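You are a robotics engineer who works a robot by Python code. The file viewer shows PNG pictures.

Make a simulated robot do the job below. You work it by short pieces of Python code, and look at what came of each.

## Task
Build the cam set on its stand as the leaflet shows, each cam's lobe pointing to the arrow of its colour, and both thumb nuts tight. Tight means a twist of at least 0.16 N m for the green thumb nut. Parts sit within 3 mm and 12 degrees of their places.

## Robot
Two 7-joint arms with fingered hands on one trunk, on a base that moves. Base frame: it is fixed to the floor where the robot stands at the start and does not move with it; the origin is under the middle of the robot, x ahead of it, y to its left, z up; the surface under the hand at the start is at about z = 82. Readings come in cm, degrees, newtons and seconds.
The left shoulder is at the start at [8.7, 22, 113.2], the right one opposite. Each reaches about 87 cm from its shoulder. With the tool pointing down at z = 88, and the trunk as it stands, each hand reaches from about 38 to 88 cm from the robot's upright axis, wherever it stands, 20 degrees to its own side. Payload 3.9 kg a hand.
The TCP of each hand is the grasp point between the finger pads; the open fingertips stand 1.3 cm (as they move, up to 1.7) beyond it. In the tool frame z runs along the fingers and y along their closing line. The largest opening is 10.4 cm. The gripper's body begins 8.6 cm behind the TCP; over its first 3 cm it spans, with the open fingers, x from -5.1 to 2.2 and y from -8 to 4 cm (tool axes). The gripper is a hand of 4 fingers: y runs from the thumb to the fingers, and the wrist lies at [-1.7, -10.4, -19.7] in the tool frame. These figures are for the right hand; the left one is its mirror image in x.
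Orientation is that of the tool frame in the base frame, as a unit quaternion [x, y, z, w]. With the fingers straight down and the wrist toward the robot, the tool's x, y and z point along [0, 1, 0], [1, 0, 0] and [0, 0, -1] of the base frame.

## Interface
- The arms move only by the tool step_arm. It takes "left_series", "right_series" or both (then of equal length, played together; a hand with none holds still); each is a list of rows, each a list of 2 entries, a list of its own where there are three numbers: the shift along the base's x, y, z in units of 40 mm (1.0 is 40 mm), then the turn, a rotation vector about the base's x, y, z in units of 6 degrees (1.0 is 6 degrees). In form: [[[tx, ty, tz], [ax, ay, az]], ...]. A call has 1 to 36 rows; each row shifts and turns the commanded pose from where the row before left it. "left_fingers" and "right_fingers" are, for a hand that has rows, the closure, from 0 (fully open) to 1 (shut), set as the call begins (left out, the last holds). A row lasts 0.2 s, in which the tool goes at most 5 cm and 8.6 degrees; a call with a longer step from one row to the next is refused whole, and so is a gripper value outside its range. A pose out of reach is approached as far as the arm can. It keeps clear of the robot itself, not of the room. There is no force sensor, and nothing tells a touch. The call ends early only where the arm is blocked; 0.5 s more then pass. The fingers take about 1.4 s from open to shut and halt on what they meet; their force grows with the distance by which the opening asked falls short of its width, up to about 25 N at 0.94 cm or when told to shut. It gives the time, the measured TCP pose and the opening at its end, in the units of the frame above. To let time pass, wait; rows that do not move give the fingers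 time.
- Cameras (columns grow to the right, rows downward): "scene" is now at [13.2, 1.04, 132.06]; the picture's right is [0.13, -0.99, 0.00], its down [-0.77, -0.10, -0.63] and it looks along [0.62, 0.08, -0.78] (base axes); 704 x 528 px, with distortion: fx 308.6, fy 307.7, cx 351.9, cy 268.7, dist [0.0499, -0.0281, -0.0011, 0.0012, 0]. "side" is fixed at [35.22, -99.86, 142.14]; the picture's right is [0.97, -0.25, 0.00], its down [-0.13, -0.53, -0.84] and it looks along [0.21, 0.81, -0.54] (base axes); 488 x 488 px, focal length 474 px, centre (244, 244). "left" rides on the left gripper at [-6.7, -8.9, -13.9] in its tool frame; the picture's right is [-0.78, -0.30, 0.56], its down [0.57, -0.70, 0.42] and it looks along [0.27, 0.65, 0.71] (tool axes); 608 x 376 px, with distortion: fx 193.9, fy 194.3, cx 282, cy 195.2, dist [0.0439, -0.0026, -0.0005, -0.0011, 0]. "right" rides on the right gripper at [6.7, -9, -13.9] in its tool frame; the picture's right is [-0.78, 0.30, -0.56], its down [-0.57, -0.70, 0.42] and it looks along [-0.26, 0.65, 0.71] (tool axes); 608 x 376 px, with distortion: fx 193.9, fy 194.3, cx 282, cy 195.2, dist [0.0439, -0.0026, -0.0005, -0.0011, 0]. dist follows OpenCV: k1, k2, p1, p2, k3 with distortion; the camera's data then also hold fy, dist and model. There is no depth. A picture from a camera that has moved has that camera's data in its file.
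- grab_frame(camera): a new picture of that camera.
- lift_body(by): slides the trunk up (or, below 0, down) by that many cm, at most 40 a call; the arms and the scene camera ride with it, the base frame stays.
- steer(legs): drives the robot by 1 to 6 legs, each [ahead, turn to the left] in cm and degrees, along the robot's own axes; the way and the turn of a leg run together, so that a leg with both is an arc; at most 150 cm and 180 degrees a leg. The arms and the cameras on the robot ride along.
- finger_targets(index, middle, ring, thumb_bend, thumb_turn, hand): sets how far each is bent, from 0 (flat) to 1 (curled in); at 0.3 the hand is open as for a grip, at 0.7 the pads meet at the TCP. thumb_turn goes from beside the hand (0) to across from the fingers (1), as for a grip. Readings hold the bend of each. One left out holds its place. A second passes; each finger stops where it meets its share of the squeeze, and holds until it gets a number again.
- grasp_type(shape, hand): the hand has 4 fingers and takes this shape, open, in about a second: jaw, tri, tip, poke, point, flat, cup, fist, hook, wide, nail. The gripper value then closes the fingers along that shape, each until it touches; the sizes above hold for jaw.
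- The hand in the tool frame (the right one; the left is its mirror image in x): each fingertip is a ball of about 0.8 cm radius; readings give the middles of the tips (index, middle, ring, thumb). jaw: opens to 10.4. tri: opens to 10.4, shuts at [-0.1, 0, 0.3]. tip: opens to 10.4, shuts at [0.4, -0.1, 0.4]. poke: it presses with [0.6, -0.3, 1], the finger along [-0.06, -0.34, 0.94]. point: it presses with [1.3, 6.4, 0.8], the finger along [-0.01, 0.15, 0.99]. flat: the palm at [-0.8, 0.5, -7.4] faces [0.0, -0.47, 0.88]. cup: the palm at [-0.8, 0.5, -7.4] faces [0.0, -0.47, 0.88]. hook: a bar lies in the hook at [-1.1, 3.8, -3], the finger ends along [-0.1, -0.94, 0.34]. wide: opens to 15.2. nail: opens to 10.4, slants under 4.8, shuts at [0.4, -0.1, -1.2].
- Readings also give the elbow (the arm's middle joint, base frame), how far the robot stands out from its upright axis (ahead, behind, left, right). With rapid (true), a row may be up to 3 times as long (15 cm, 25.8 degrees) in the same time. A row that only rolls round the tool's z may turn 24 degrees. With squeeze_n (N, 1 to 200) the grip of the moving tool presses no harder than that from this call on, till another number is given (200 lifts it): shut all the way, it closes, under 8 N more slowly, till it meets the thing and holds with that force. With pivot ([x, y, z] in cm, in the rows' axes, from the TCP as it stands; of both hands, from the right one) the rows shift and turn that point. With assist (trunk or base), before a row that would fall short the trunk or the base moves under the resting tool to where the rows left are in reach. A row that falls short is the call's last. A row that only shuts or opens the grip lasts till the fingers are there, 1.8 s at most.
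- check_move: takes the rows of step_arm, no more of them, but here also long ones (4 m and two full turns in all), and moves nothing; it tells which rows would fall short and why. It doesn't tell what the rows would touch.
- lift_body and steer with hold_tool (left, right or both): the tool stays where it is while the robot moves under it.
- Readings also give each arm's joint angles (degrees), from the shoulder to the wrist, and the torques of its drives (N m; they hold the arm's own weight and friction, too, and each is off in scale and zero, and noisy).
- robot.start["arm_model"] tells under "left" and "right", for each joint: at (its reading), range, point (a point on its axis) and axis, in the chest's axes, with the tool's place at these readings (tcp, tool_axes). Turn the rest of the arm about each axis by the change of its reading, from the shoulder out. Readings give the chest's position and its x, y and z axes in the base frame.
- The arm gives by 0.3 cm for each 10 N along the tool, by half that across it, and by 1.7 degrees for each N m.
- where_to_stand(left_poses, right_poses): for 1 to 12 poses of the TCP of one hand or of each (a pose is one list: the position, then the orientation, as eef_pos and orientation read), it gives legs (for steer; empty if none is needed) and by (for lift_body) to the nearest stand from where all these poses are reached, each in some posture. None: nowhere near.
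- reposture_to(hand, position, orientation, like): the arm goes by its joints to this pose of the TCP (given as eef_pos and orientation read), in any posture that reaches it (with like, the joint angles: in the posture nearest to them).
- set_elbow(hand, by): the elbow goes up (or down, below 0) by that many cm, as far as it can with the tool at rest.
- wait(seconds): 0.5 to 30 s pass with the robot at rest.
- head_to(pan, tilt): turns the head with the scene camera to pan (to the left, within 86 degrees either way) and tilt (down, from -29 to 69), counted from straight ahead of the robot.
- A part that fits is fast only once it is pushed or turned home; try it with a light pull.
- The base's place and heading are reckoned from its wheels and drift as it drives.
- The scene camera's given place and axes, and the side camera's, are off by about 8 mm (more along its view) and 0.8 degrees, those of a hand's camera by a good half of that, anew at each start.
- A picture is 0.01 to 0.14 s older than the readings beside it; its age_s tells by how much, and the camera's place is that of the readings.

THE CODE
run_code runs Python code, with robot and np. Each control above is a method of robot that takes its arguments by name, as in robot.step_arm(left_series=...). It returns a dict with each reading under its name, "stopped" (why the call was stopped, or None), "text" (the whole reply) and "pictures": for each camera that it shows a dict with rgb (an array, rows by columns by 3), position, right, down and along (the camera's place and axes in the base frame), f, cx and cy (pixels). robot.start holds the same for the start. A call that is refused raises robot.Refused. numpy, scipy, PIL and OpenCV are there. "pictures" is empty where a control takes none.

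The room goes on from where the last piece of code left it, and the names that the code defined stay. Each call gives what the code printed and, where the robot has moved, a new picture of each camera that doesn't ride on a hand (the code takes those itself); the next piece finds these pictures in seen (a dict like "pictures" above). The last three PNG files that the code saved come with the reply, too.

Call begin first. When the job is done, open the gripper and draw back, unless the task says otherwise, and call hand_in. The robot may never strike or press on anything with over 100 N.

Request:
begin()

```text
The code runs in /workdir/runs/start0.
time: 0.0
left_eef_pos: [51.07, 17.87, 113.64]
left_orientation: [0.707, 0.707, 0.0, 0.0]
left_grip_width: 10.35
left_shape: jaw
left_bend: [0.3, 0.3, 0.3, 0.3, 0.98]
left_fingertips: [[-1.26, 5.86, 0.33], [1.14, 5.99, 0.38], [3.45, 5.99, 0.02], [0.06, -5.97, 0.11]]
left_joint angles: [58.1, 62.3, -18.7, 129.1, 68.9, -110.0, 60.9]
left_joint torques: [13.8, 6.27, 8.7, -0.99, -1.19, 0.7, 0.02]
left_elbow: [28.12, 43.48, 110.89]
right_eef_pos: [55.78, -24.55, 114.79]
right_orientation: [0.708, 0.707, 0.0, 0.0]
right_grip_width: 10.38
right_shape: jaw
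right_bend: [0.3, 0.3, 0.3, 0.3, 0.98]
right_fingertips: [[1.12, 5.87, 0.4], [-1.04, 5.95, 0.42], [-3.53, 5.87, 0.01], [-0.04, -6.0, 0.05]]
right_joint angles: [66.0, 82.0, -32.0, 119.0, 80.0, -90.2, 51.5]
right_joint torques: [11.52, 9.91, 9.22, -2.9, -1.37, 0.79, -0.18]
right_elbow: [22.34, -47.4, 117.35]
trunk travel left (down, up): [-57.5, 36.5]
robot x, y, heading: [-0.32, 0.23, 0.2]
stands out: [63.5, 23.5, 51.1, 54.4]
chest position: [0.08, 0.02, 112.25]
chest axes: [[1.0, 0.0, -0.0002], [0.0, 1.0, 0.0], [0.0002, 0.0, 1.0]]
head pan, tilt: [7.3, 51.3]
at 0 s; pictures: scene, side
```

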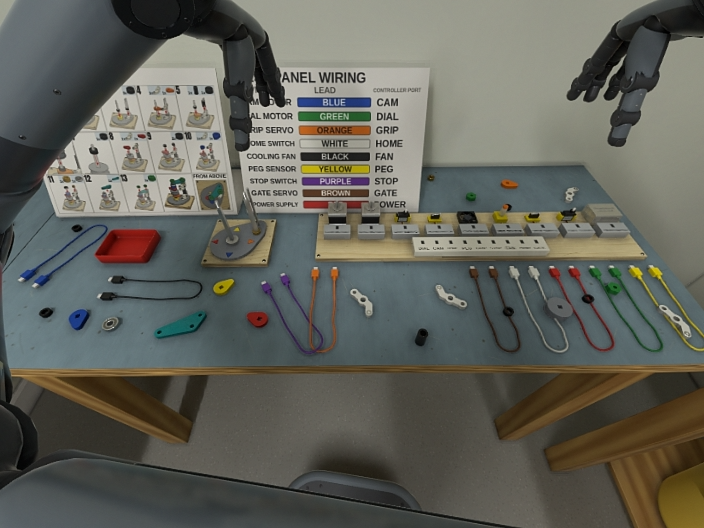

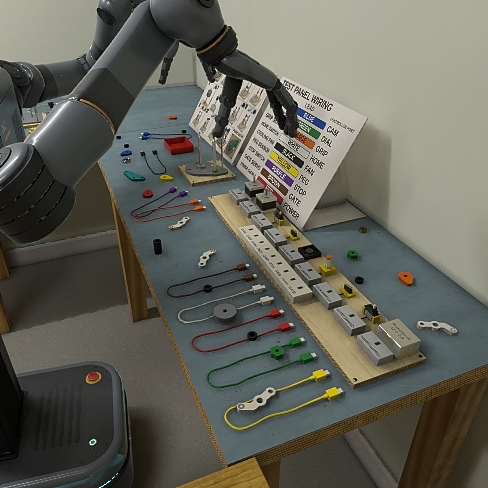

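```python
import numpy as np, cv2
from PIL import Image
print(robot.start.keys())
print(robot.start['arm_model'])
def save(p,name,scale=1,crop=None):
    im=p['rgb'] if isinstance(p,dict) else p
    if crop: im=im[crop[1]:crop[3],crop[0]:crop[2]]
    if scale!=1: im=cv2.resize(im,None,fx=scale,fy=scale,interpolation=cv2.INTER_CUBIC)
    Image.fromarray(im).save(name)
r=robot.grab_frame(camera='left'); print(r.keys()); print({k:v for k,v in r['pictures']['left'].items() if k!='rgb'})
save(r['pictures']['left'],'l.png',2)
r=robot.grab_frame(camera='right'); save(r['pictures']['right'],'r.png',2)
r=robot.grab_frame(camera='scene'); save(r['pictures']['scene'],'s.png',2)
```

```text
dict_keys(['stopped', 'text', 'time', 'left_eef_pos', 'left_orientation', 'left_grip_width', 'left_shape', 'left_bend', 'left_fingertips', 'left_joint angles', 'left_joint torques', 'left_elbow', 'right_eef_pos', 'right_orientation', 'right_grip_width', 'right_shape', 'right_bend', 'right_fingertips', 'right_joint angles', 'right_joint torques', 'right_elbow', 'trunk travel left (down, up)', 'robot x, y, heading', 'stands out', 'chest position', 'chest axes', 'head pan, tilt', 'pictures', 'arm_model'])
{'left': {'at': [58.11, 62.29, -18.7, 129.15, 68.91, -109.98, 60.91], 'range': [[-66.0, 170.0], [-23.0, 147.0], [-147.0, 147.0], [2.0, 144.0], [-164.0, 164.0], [-115.0, 115.0], [-172.0, 172.0]], 'point': [[6.98, 15.36, 0.01], [8.72, 22.02, 0.93], [13.92, 28.85, -0.34], [28.12, 43.53, -1.56], [32.54, 35.6, 5.18], [40.53, 19.56, 21.11], [43.84, 19.56, 16.72]], 'axis': [[0.0001, -0.9553, -0.2955], [0.5281, -0.2509, 0.8113], [-0.5993, -0.7869, 0.1468], [0.4005, -0.4535, -0.7962], [-0.1592, 0.8213, -0.5478], [-0.6978, -0.4861, -0.5261], [-0.602, 0.0, 0.7985]], 'slides': [False, False, False, False, False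, False, False], 'tcp': [50.98, 17.88, 1.46], 'tool_axes': [[0.0, 1.0, 0.0001], [1.0, 0.0, 0.0002], [0.0002, 0.0001, -1.0]]}, 'right': {'at': [66.01, 82.0, -31.96, 118.97, 80.04, -90.18, 51.5], 'range': [[-66.0, 170.0], [-23.0, 147.0], [-147.0, 147.0], [2.0, 144.0], [-164.0, 164.0], [-115.0, 115.0], [-172.0, 172.0]], 'point': [[6.98, -15.35, 0.01], [8.86, -21.94, 1.17], [12.23, -29.89, 2.06], [22.43, -47.27, 5.58], [29.99, -40.57, 10.67], [45.33, -26.28, 22.32], [48.64, -26.29, 17.92]], 'axis': [[-0.0001, -0.9553, 0.2955], [-0.4064, -0.27, -0.8729], [0.3888, -0.9156, 0.1022], [-0.4864, -0.1098, 0.8668], [0.4962, 0.7819, 0.3774], [0.6242, -0.6234, 0.4708], [0.6019, -0.0005, -0.7986]], 'slides': [False, False, False, False, False, False, False], 'tcp': [55.78, -24.61, 2.66], 'tool_axes': [[0.0012, 1.0, 0.0003], [1.0, -0.0012, 0.0001], [0.0001, 0.0003, -1.0]]}}
dict_keys(['stopped', 'text', 'taken', 'pictures'])
{'position': array([ 42.25,  11.19, 127.52]), 'right': array([-0.2971, -0.7757, -0.5568]), 'down': array([-0.7017,  0.5728, -0.4235]), 'along': array([ 0.6475,  0.2649, -0.7146]), 'f': 193.9, 'cx': 282.0, 'cy': 195.2, 'fy': 194.3, 'dist': array([ 0.0439, -0.0026, -0.0005, -0.0011,  0.    ]), 'model': 'radial', 'age_s': 0.049}
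at 0 s; pictures: l.png, r.png, s.png
```

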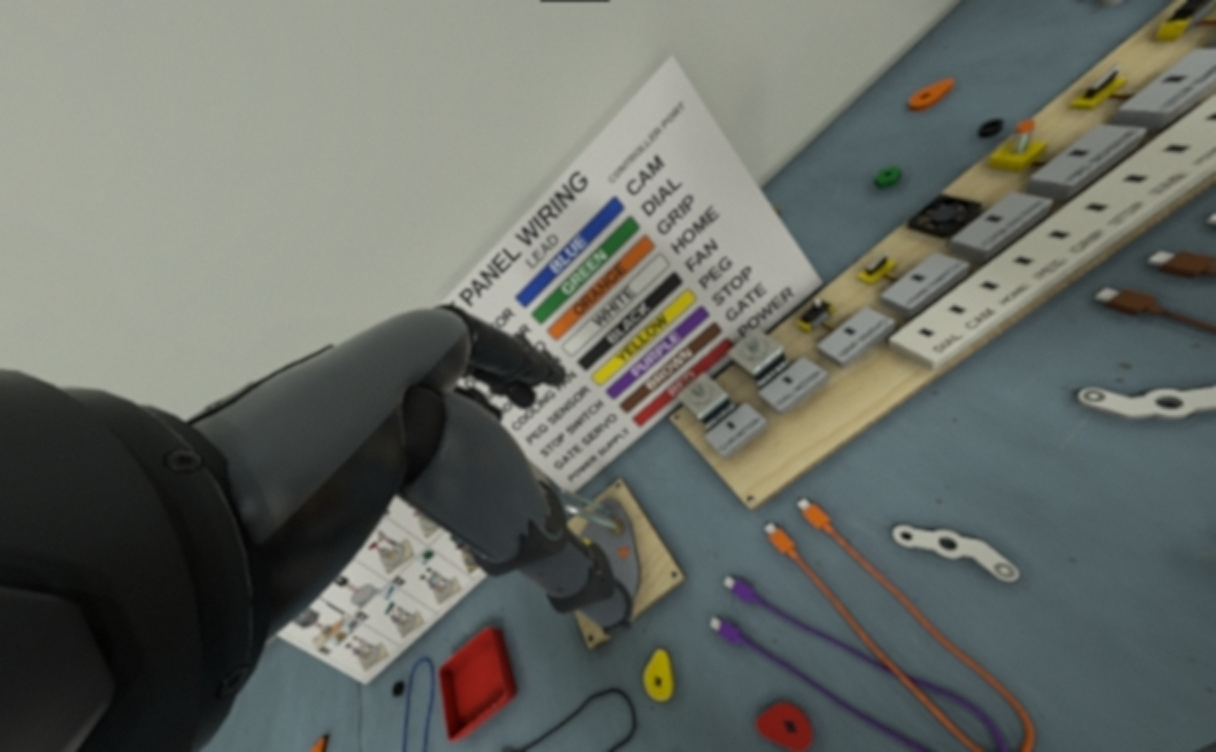

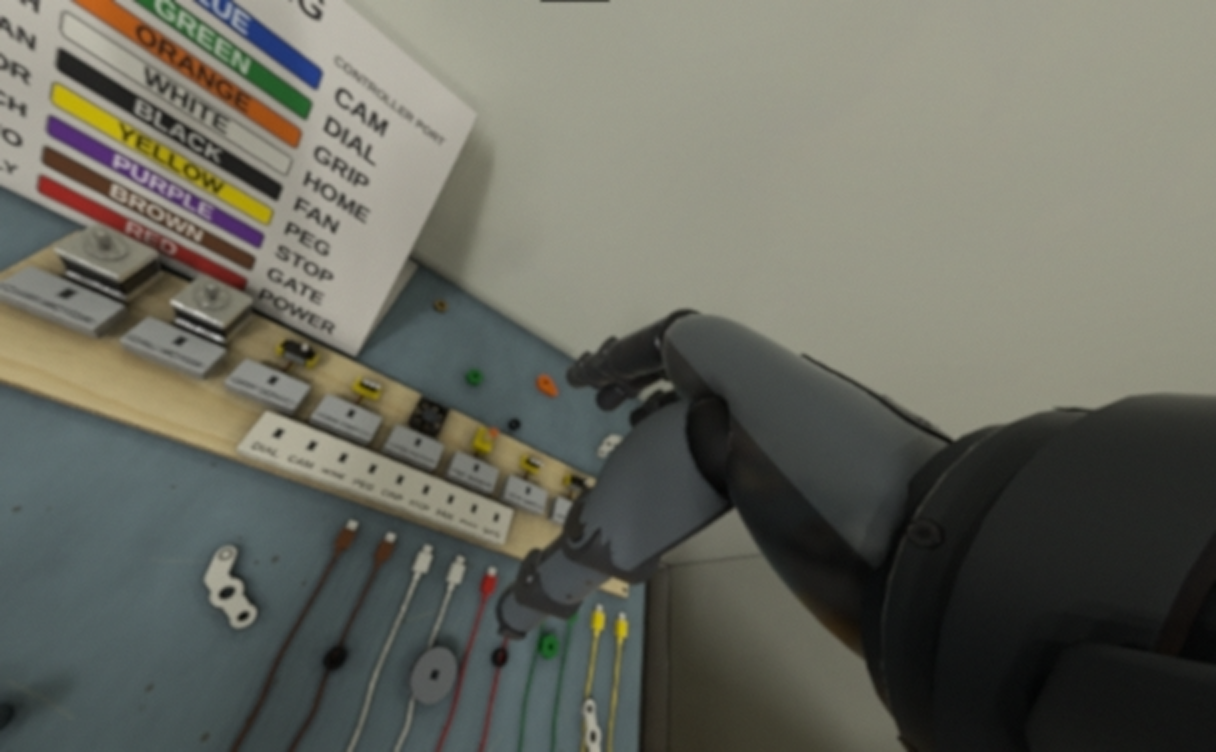

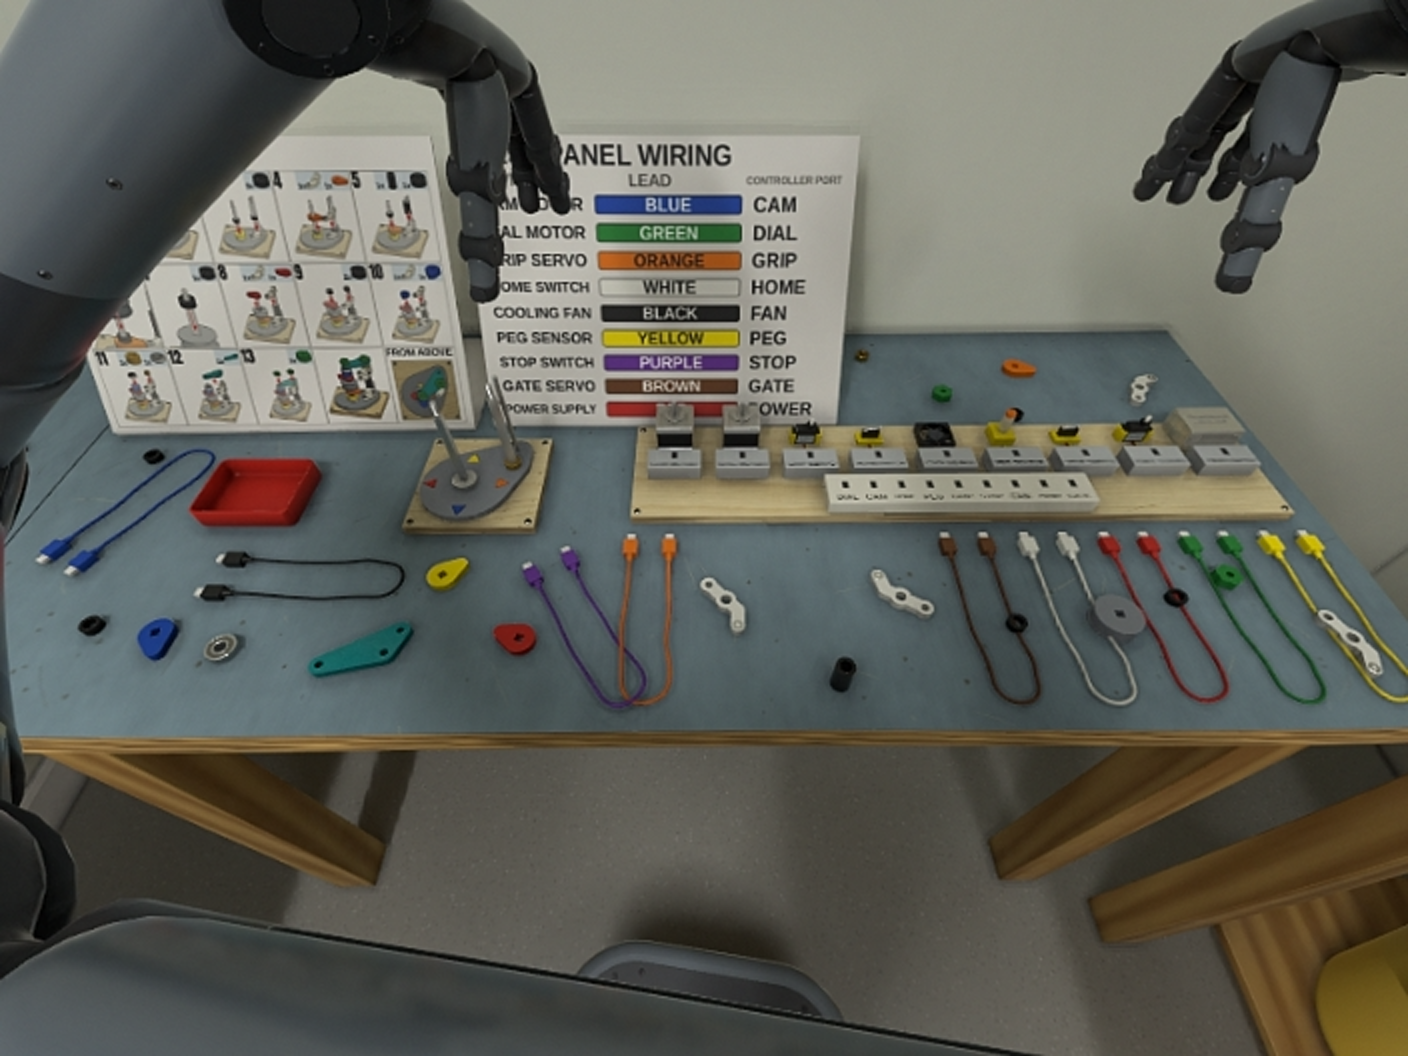

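```python
from scipy.spatial.transform import Rotation as Rot
def Kd(p):
    K=np.array([[p['f'],0,p['cx']],[0,p.get('fy',p['f']),p['cy']],[0,0,1.]])
    return K,np.array(p.get('dist',np.zeros(5)),float)
def Rc(p): 
    M=np.array([p['right'],p['down'],p['along']],float).T
    u,s,vt=np.linalg.svd(M); return u@vt
def ray(p,u,v):
    K,d=Kd(p); n=cv2.undistortPoints(np.array([[[u,v]]],float),K,d)[0,0]
    r=Rc(p)@np.array([n[0],n[1],1]); return np.array(p['position'],float),r/np.linalg.norm(r)
def onz(p,u,v,z=82):
    o,r=ray(p,u,v); return o+r*(z-o[2])/r[2]
def proj(p,X):
    K,d=Kd(p); X=np.atleast_2d(np.array(X,float)); Xc=(X-np.array(p['position']))@Rc(p)
    return cv2.projectPoints(Xc,np.zeros(3),np.zeros(3),K,d)[0][:,0]
def tri(obs):
    A=np.zeros((3,3));b=np.zeros(3)
    for p,u,v in obs:
        o,r=ray(p,u,v); M=np.eye(3)-np.outer(r,r); A+=M;b+=M@o
    X=np.linalg.solve(A,b); return X,[np.round(proj(p,X)[0]-[u,v],1) for p,u,v in obs]
np.set_printoptions(precision=2,suppress=True,linewidth=150)
def grab(c): return robot.grab_frame(camera=c)['pictures'][c]
S0=grab('scene'); D0=grab('side')
pts=dict(shaft=(463,482),post=(513,466),leafL=(113,434),leafR=(478,428),yellow=(447,574),red=(515,638),teal=(360,650),blue=(157,638),bear=(222,647),sp1=(92,625),sp2=(153,456),lev1=(724,602),lev2=(902,595),long=(842,682),sp3=(1016,623),grey=(1118,615),sp4=(1175,597),green=(1226,575),lev3=(1352,638),lev4=(1143,388),orange=(1018,368),green2=(942,394),brass=(862,356),sp5=(1016,414),edgeL=(30,740),edgeR=(1400,731),backR=(1168,331),tray=(256,500))
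for k,(u,v) in pts.items(): print(k,onz(S0,u/2,v/2))
save(D0,'d.png',3)
```

```text
shaft [57.5 33.7 82. ]
post [60.66 29.03 82.  ]
leafL [59.66 76.9  82.  ]
leafR [66.37 35.2  82.  ]
yellow [45.22 30.65 82.  ]
red [39.09 21.77 82.  ]
teal [36.23 35.09 82.  ]
blue [35.14 53.67 82.  ]
bear [35.02 47.34 82.  ]
sp1 [35.63 60.49 82.  ]
sp2 [56.85 69.78 82.  ]
lev1 [45.38  3.18 82.  ]
lev2 [ 48.36 -13.7   82.  ]
long [38.48 -7.87 82.  ]
sp3 [ 46.55 -23.81  82.  ]
grey [ 48.65 -33.19  82.  ]
sp4 [ 51.41 -38.99  82.  ]
green [ 54.71 -44.66  82.  ]
lev3 [ 48.75 -53.17  82.  ]
lev4 [ 83.9 -45.6  82. ]
orange [ 86.45 -31.06  82.  ]
green2 [ 79.9  -20.77  82.  ]
brass [ 86.87 -11.06  82.  ]
sp5 [ 76.98 -29.18  82.  ]
edgeL [25.04 57.8  82.  ]
edgeR [ 39.93 -52.82  82.  ]
backR [ 97.29 -52.67  82.  ]
tray [52.04 54.49 82.  ]
at 0 s; pictures: d.png
```

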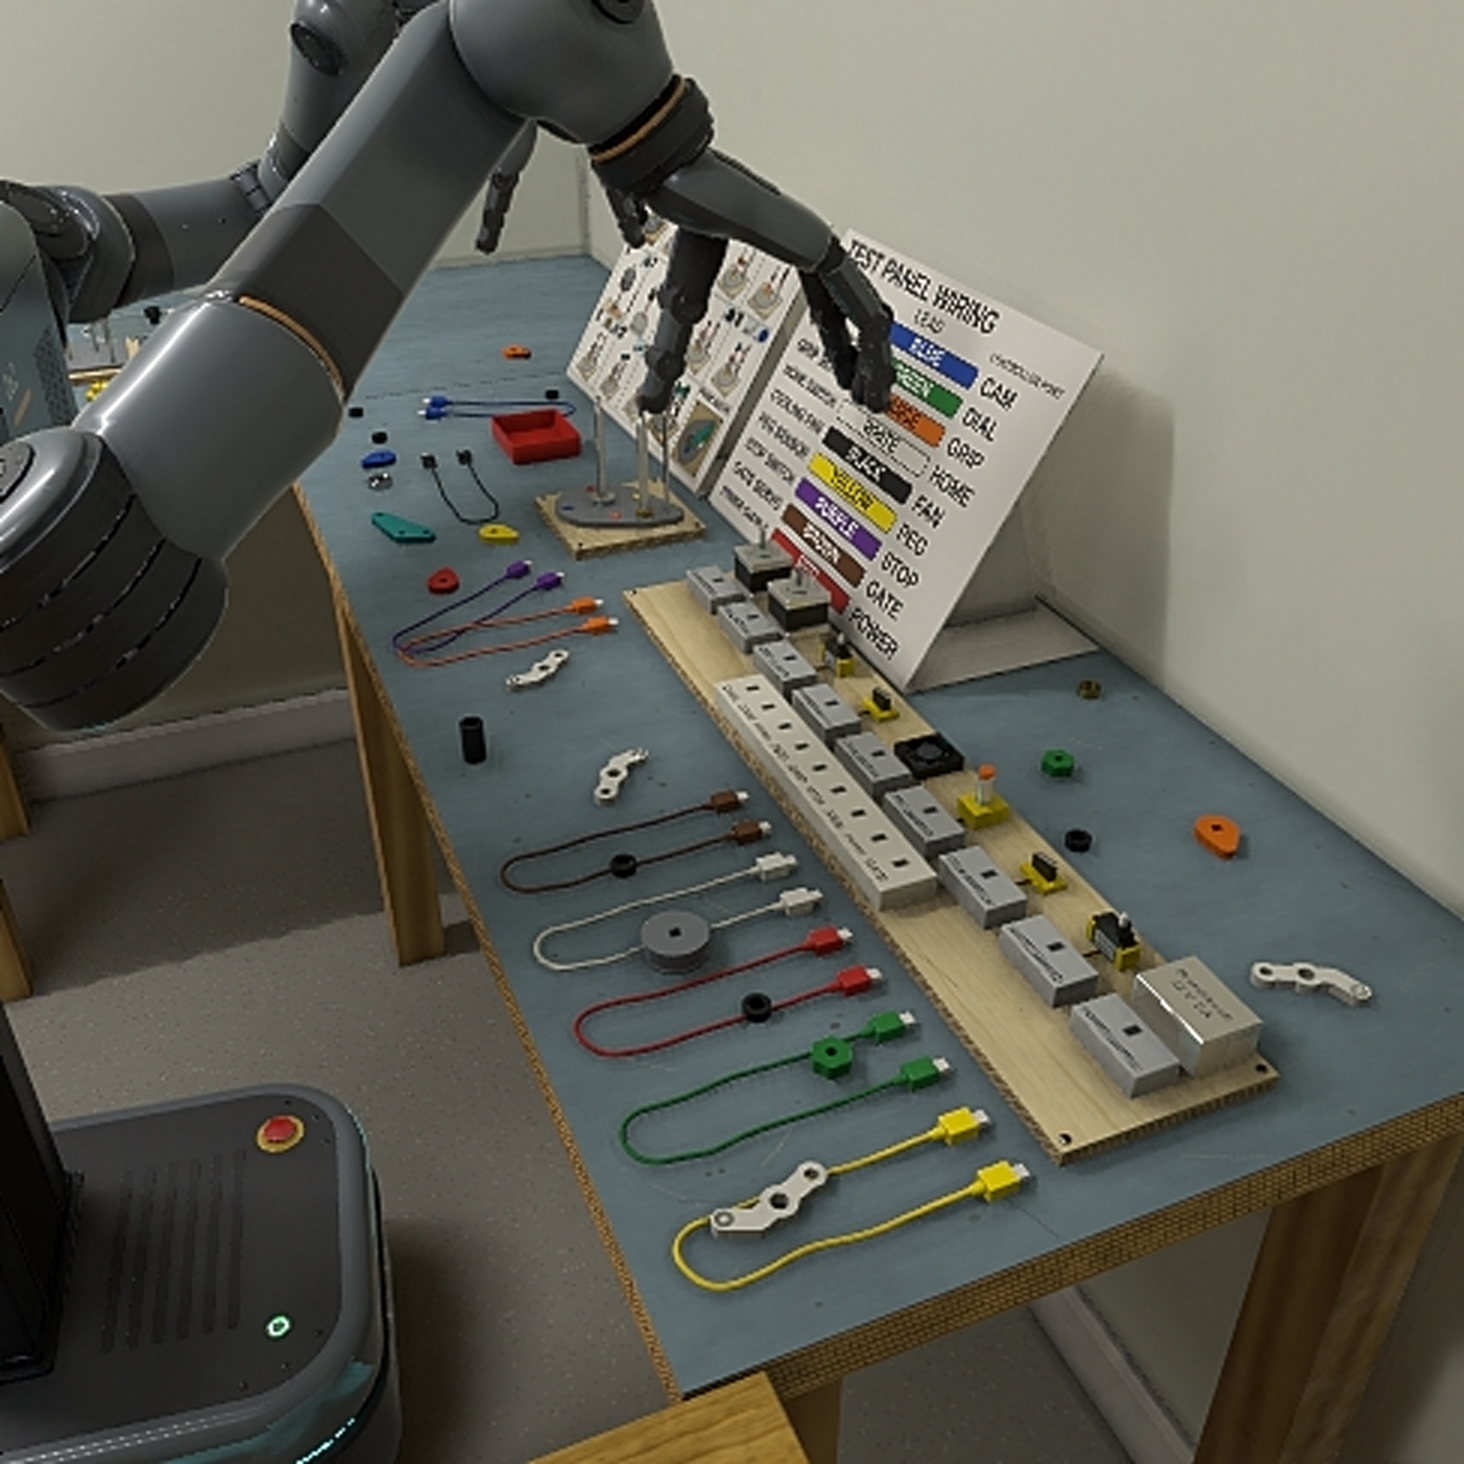

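```python
r=robot.head_to(pan=55,tilt=40); print(r['text']); S1=grab('scene'); save(S1,'a.png',2)
r=robot.head_to(pan=-55,tilt=45); S2=grab('scene'); save(S2,'b.png',2)
r=robot.head_to(pan=85,tilt=45); S3=grab('scene'); save(S3,'c.png',2)
```

```text
time: 1.6
left_eef_pos: [51.07, 17.87, 113.64]
left_orientation: [0.707, 0.707, 0.0, 0.0]
left_grip_width: 10.35
left_shape: jaw
left_bend: [0.3, 0.3, 0.3, 0.3, 0.98]
left_fingertips: [[-1.26, 5.86, 0.33], [1.14, 5.99, 0.38], [3.45, 5.99, 0.02], [0.06, -5.97, 0.11]]
left_joint angles: [58.1, 62.3, -18.7, 129.1, 68.9, -110.0, 60.9]
left_joint torques: [14.12, 6.18, 9.25, -1.11, -1.21, 0.61, 0.08]
left_elbow: [28.12, 43.48, 110.89]
right_eef_pos: [55.77, -24.55, 114.79]
right_orientation: [0.708, 0.707, 0.0, 0.0]
right_grip_width: 10.38
right_shape: jaw
right_bend: [0.3, 0.3, 0.3, 0.3, 0.98]
right_fingertips: [[1.12, 5.87, 0.4], [-1.04, 5.95, 0.42], [-3.53, 5.87, 0.01], [-0.04, -6.0, 0.05]]
right_joint angles: [66.0, 82.0, -32.0, 119.0, 80.0, -90.2, 51.5]
right_joint torques: [11.49, 9.85, 9.47, -2.84, -1.36, 0.74, -0.2]
right_elbow: [22.34, -47.4, 117.35]
trunk travel left (down, up): [-57.5, 36.5]
robot x, y, heading: [-0.32, 0.23, 0.2]
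stands out: [63.5, 23.5, 51.1, 54.4]
chest position: [0.08, 0.02, 112.25]
chest axes: [[1.0, 0.0, -0.0002], [0.0, 1.0, 0.0], [0.0002, 0.0, 1.0]]
head pan, tilt: [54.9, 40.0]
at 6 s; pictures: scene, side, a.png, b.png, c.png
```

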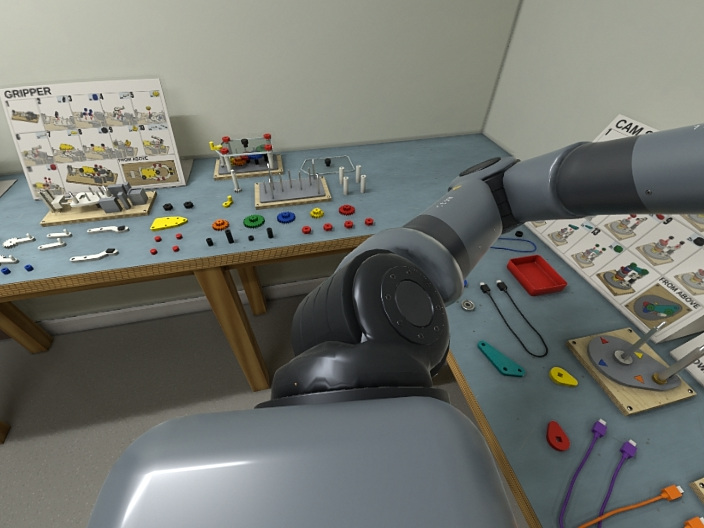

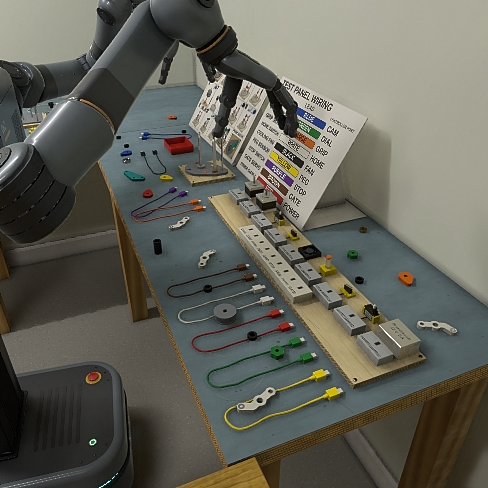

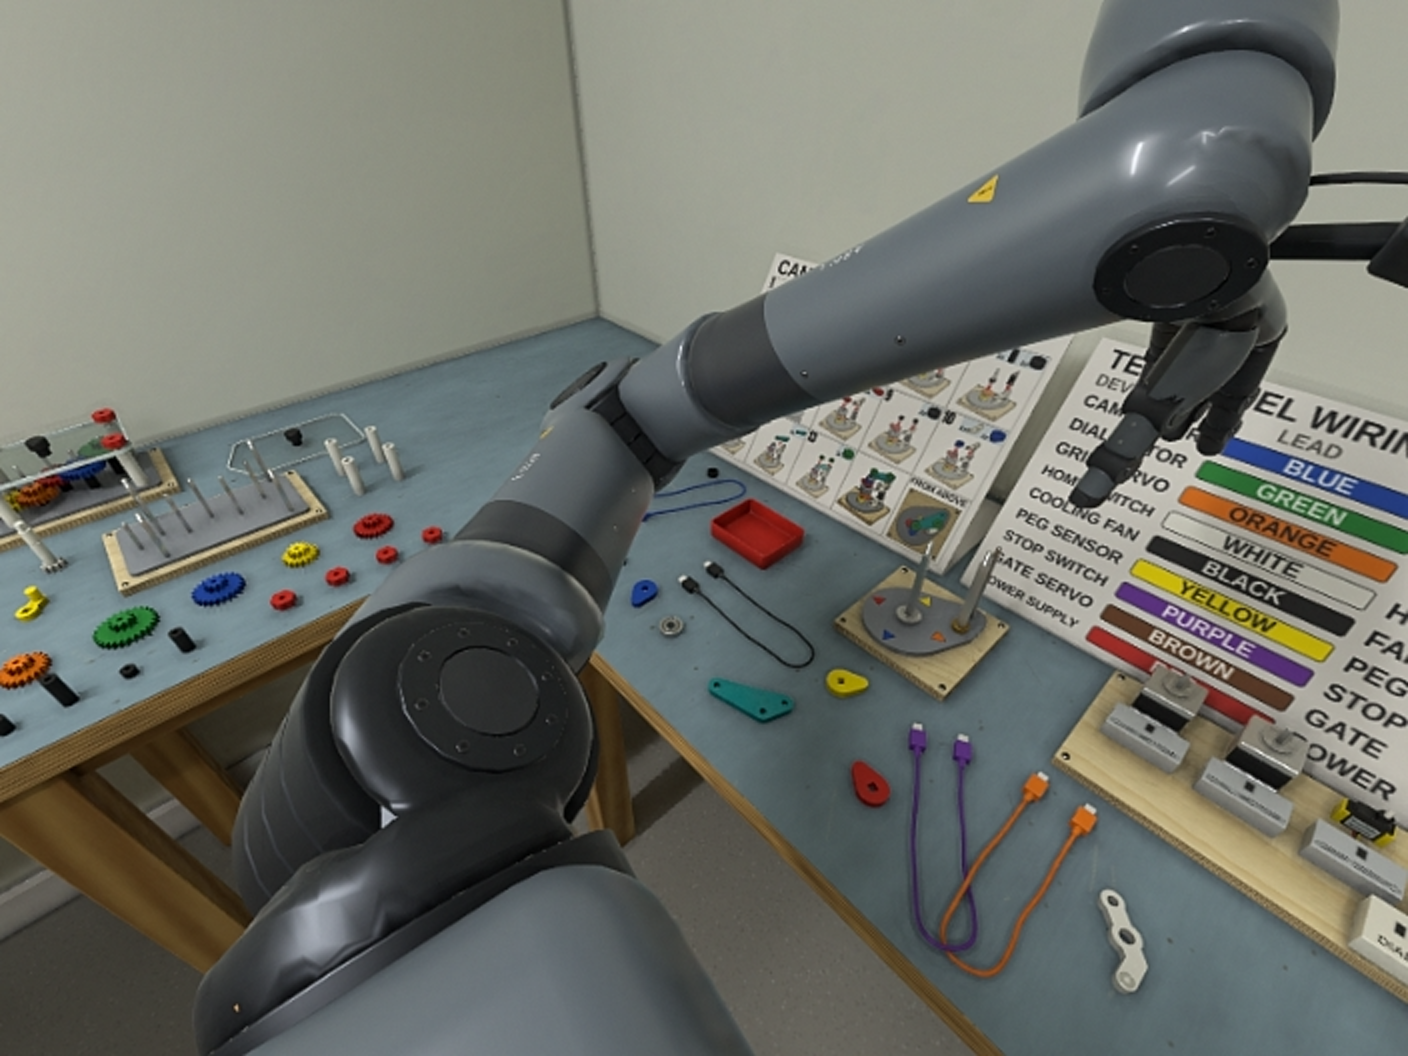

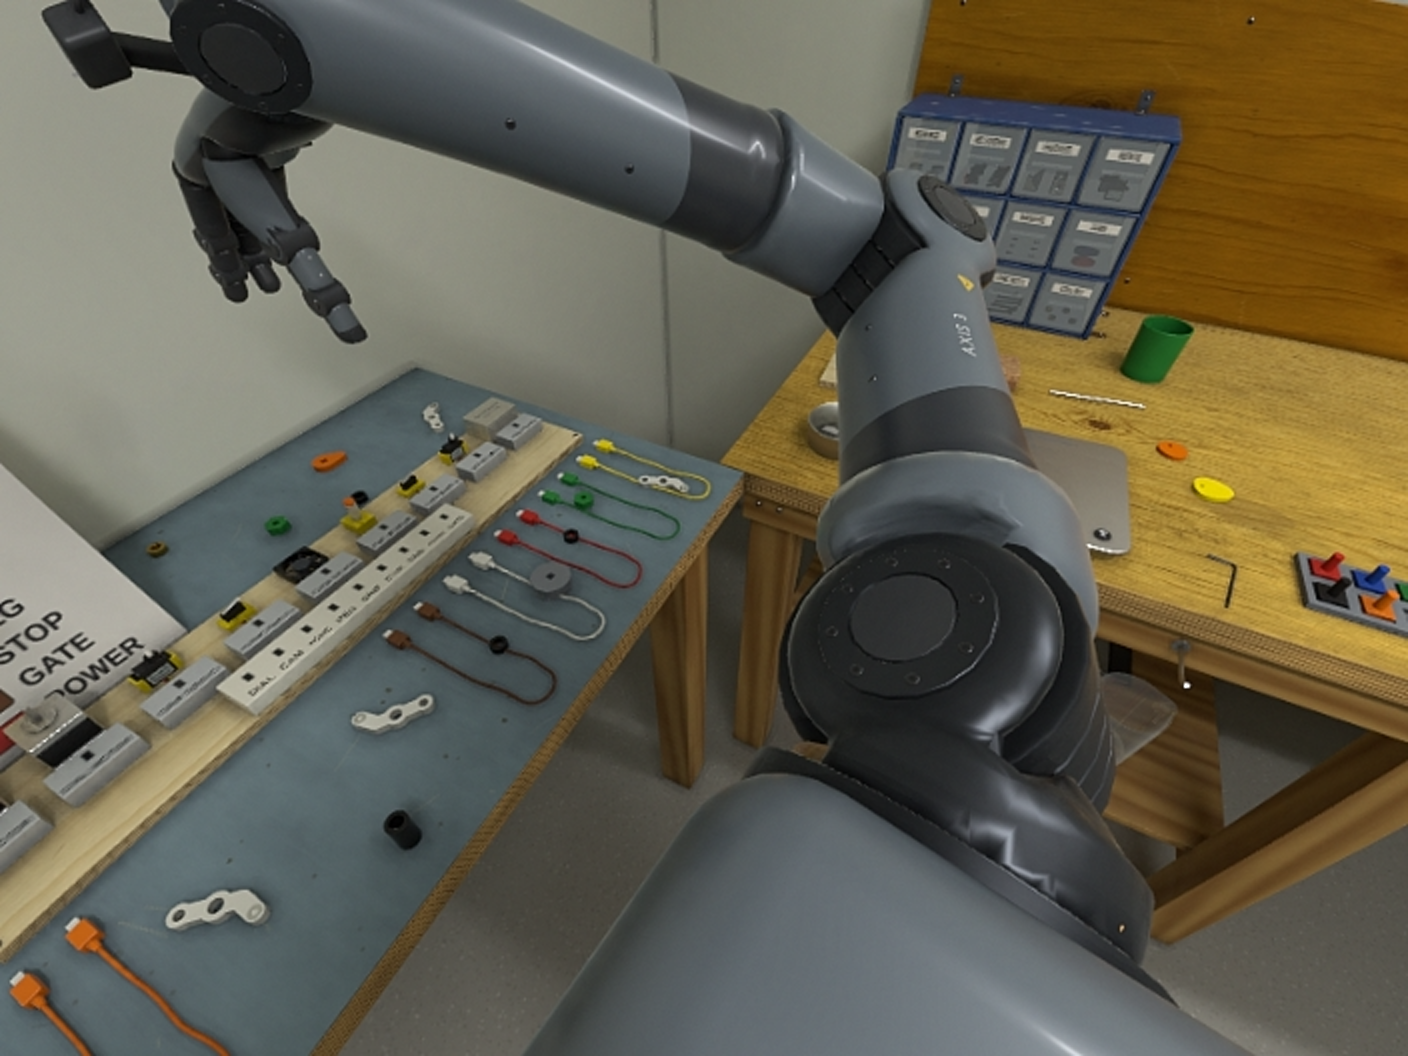

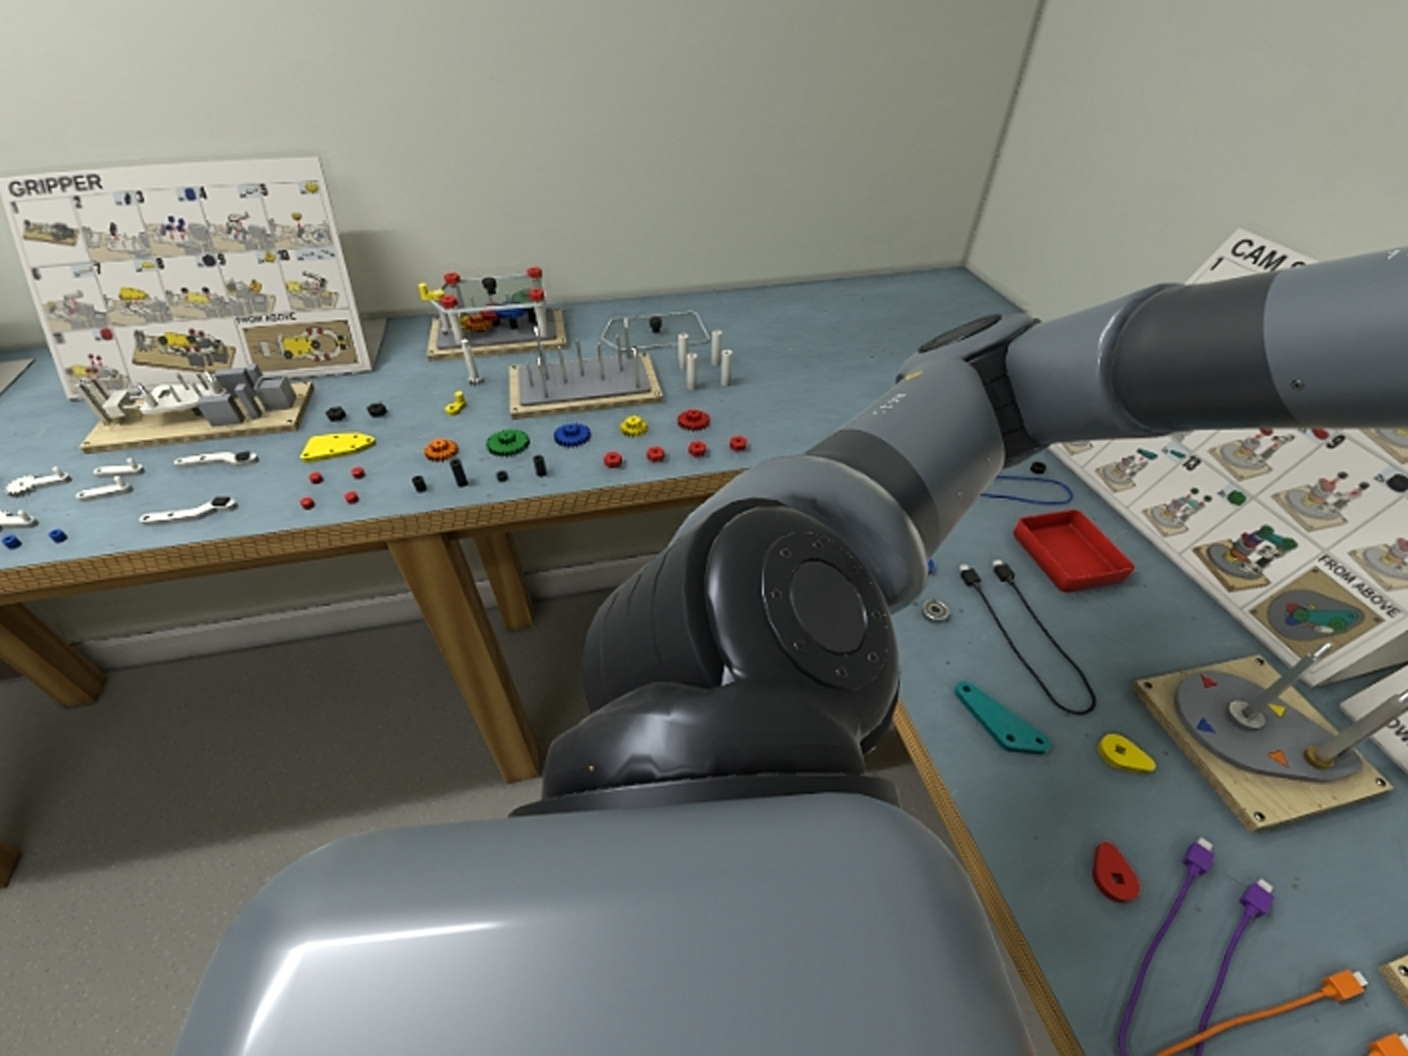

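```python
print(tri([(S0,859/2,136/2),(D0,1103/3,353/3)]))
print(tri([(S0,836/2,424/2),(D0,908/3,690/3)]))
for a,b in [((447,574),(497,533)),((515,638),(443,580)),((1018,368),(1218,833)),((942,394),(1058,762)),((1118,612),(675,932)),((1226,573),(831,1052)),((1292,514),(1061,1158)),((631,517),(624,594)),((845,664),(472,722)),((433,402),(597,405))]:
    print(tri([(S0,a[0]/2,a[1]/2),(D0,b[0]/3,b[1]/3)]))
ST=dict(robot.start)
def upd(r):
    global ST
    for k,v in r.items():
        if k not in('pictures',): ST[k]=v
    if r.get('stopped'): print('STOPPED:',r['stopped'])
    return r
def pos(h): return np.array(ST[h+'_eef_pos'],float)
def ori(h): return Rot.from_quat(ST[h+'_orientation'])
def rows_to(p0,R0,p1,R1,v=3.0,w=7.0,nmin=1):
    d=np.array(p1,float)-p0; rv=(R1*R0.inv()).as_rotvec(degrees=True)
    n=max(nmin,int(np.ceil(np.linalg.norm(d)/v)),int(np.ceil(np.linalg.norm(rv)/w)))
    return [[list(d/n/4),list(rv/n/6)] for i in range(n)]
def play(h,rows,**kw):
    r=None
    for i in range(0,len(rows),36):
        a={h+'_series':[[[float(x) for x in t],[float(x) for x in w]] for t,w in rows[i:i+36]]}
        k=dict(kw)
        if 'g' in k:
            g=k.pop('g')
            if g is not None: a[h+'_fingers']=float(g)
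        r=upd(robot.step_arm(**a,**k))
        if r.get('stopped'): break
    return r
def goto(h,p=None,R=None,v=3.0,w=7.0,**kw):
    p=pos(h) if p is None else np.array(p,float); R=ori(h) if R is None else R
    r=play(h,rows_to(pos(h),ori(h),p,R,v,w),**kw)
    e=pos(h)-p; a=(ori(h)*R.inv()).magnitude()*180/np.pi
    if np.linalg.norm(e)>0.25 or a>1: print('goto err',e,round(a,2))
    return r
def chk(h,p,R):
    rows=rows_to(pos(h),ori(h),p,R,8,20)
    return robot.check_move(**{h+'_series':[[[float(x) for x in t],[float(x) for x in w]] for t,w in rows]})['text']
R0=Rot.from_matrix(np.array([[0,1,0],[1,0,0],[0,0,-1.]]).T)
def Rz(a): return Rot.from_euler('z',a,degrees=True)
def Ry(a): return Rot.from_euler('y',a,degrees=True)
def Rx(a): return Rot.from_euler('x',a,degrees=True)
def st(h=None):
    for hh in ([h] if h else ['left','right']):
        print(hh,pos(hh),ori(hh).as_quat().round(3),'w',ST[hh+'_grip_width'],'q',ST[hh+'_joint angles'],'elb',ST[hh+'_elbow'])
    print('base',ST['robot x, y, heading'],'chest',ST['chest position'],'t',ST['time'])
upd(r); 
print(chk('left',[50,50,105],R0))
```

```text
(array([ 87.9 ,  -5.54, 107.8 ]), [array([ 0.1, -2.8]), array([-0.8,  2.1])])
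(array([73.44, -7.56, 81.84]), [array([-0.2, -1.8]), array([-1. ,  1.4])])
(array([44.73, 30.25, 82.58]), [array([0.1, 0.5]), array([ 0.2, -0.3])])
(array([38.75, 21.54, 82.42]), [array([0.1, 0.7]), array([ 0.3, -0.3])])
(array([ 87.59, -31.31,  81.85]), [array([-0. , -2.1]), array([-1.5,  2.1])])
(array([ 80.41, -20.75,  82.19]), [array([-0.1, -1.9]), array([-1.2,  1.7])])
(array([ 48.6 , -32.74,  82.81]), [array([-0.2, -0.8]), array([-0.6,  0.5])])
(array([ 55.07, -44.59,  82.24]), [array([-0.3, -1.3]), array([-1.1,  1. ])])
(array([ 64.54, -54.76,  81.85]), [array([-0.4, -1.9]), array([-1.8,  1.8])])
(array([54.3 , 14.01, 82.65]), [array([-0., -0.]), array([-0.,  0.])])
(array([38.71, -7.67, 84.75]), [array([0.1, 0.3]), array([ 0.2, -0.1])])
(array([55.7 , 31.89, 94.34]), [array([0.5, 1.9]), array([ 0.6, -1.1])])
every row is in reach
left fingertips at the last pose, as now bent (base frame): [[55.8, 48.8, 104.7], [55.9, 51.1, 104.6], [55.9, 53.5, 105.0], [43.9, 50.0, 104.9]]
at 6 s; pictures: scene, side
```

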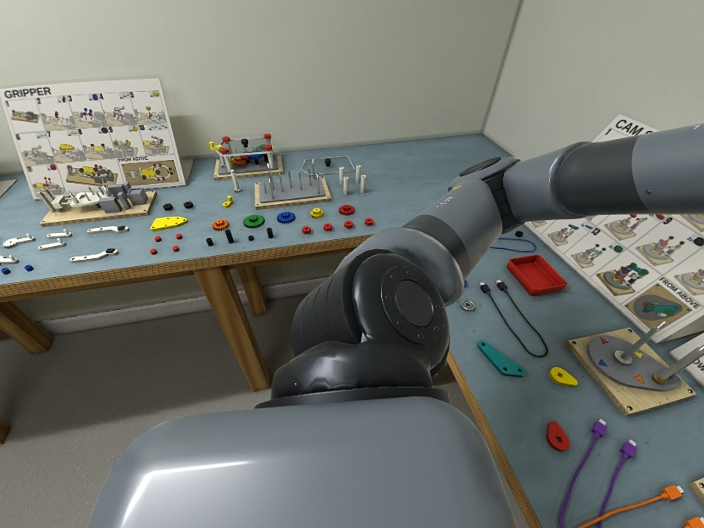

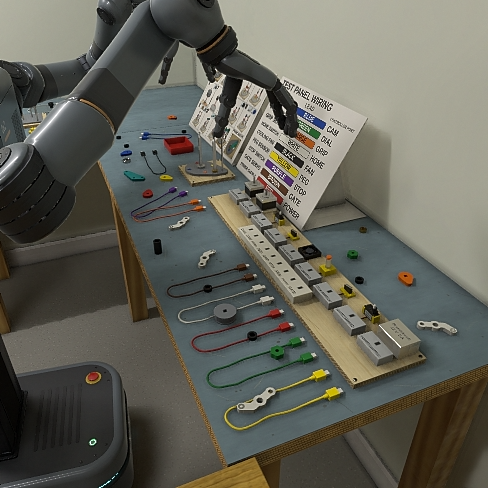

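```python
upd(robot.head_to(pan=30,tilt=40))
goto('left',[50,55,113],R0)
goto('left',[52,60,99],R0)
st('left')
L1=grab('left'); save(L1,'a.png',2.5)
```

```text
left [52.14 59.95 98.92] [0.71 0.71 0.   0.  ] w 10.35 q [6.2, 70.5, 22.9, 90.9, 72.0, -80.9, -5.0] elb [11.72, 49.82, 104.25]
base [-0.32, 0.23, 0.2] chest [-0.19, -0.03, 112.2] t 13.1
at 13 s; pictures: scene, side, a.png
```

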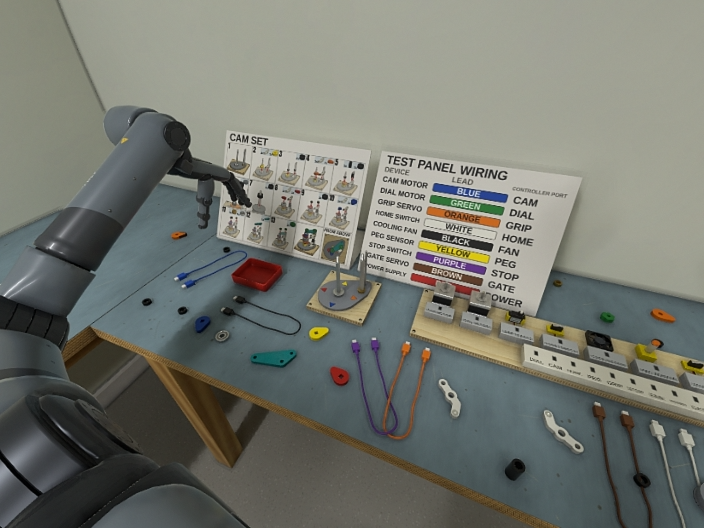

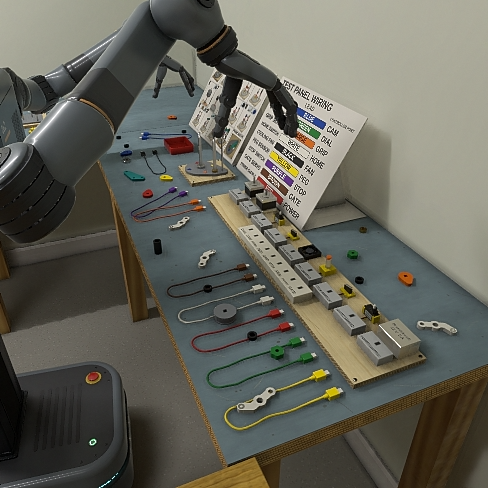

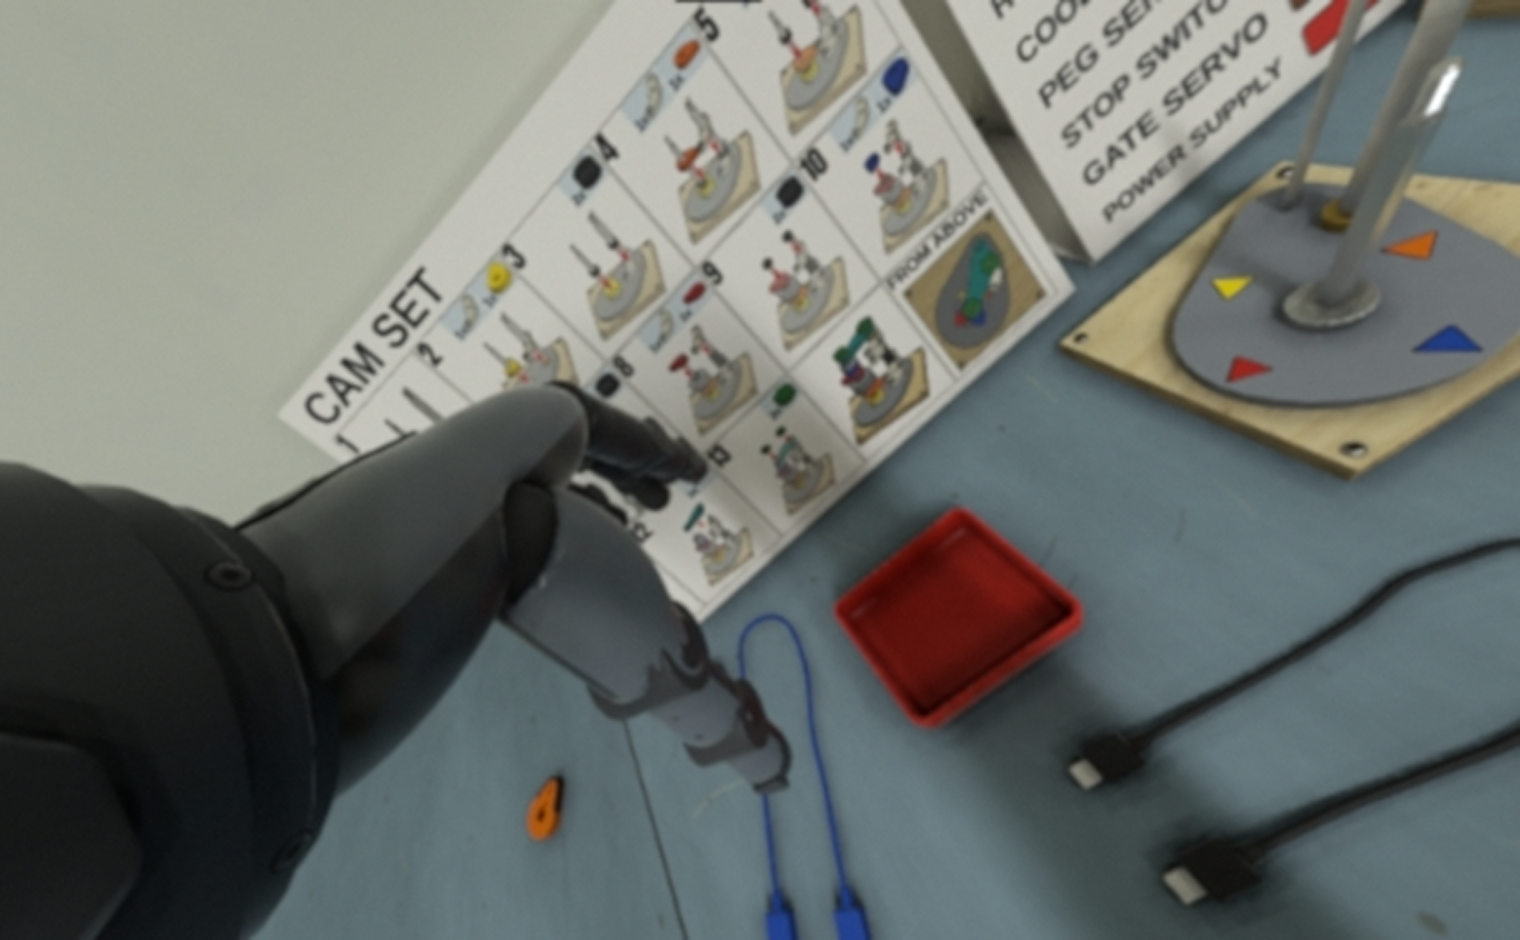

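```python
S4=seen['scene']; save(S4,'a.png',5,(205,115,395,290))
```

```text
at 13 s; pictures: a.png
```

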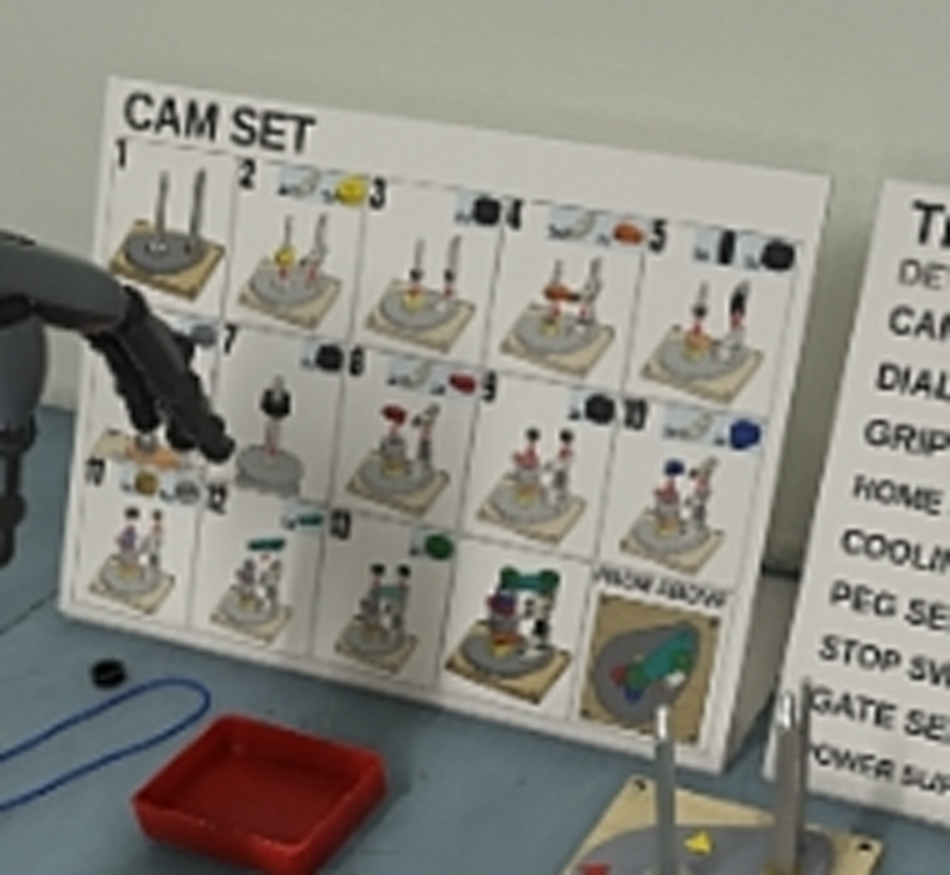

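```python
def c2p(u,v,s,c=(0,0)): return ((u+0.5)/s-0.5+c[0],(v+0.5)/s-0.5+c[1])
cs=[c2p(*a,5,(205,115)) for a in [(108,75),(831,177),(722,770),(57,612)]]
print(tri([(S4,*cs[0]),(L1,*c2p(278,413,2.5))]))
print(tri([(S4,*cs[2]),(L1,*c2p(1075,290,2.5))]))
BR=onz(S4,*cs[2],82.2);BL=onz(S4,*cs[3],82.2);print(BL,BR)
ex=(BR-BL)/np.linalg.norm(BR-BL)
def hit(p,u,v,P,n):
    o,r=ray(p,u,v); return o+r*((P-o)@n)/(r@n)
TL=hit(S4,*cs[0],BL,ex);TR=hit(S4,*cs[1],BR,ex);print(TL,TR,np.linalg.norm(TL-BL),np.linalg.norm(BR-BL))
```

```text
(array([ 74.88,  80.12, 107.41]), [array([1.1, 1.2]), array([-3.3,  0.1])])
(array([65.93, 36.03, 82.11]), [array([-0.4,  0.6]), array([-0.5, -1.1])])
[59.12 77.23 82.2 ] [66.11 36.02 82.2 ]
[ 74.37  79.82 107.88] [ 81.19  38.58 107.59] 29.981355740902853 41.80415453918232
at 13 s; pictures: none, as the robot has not moved
```

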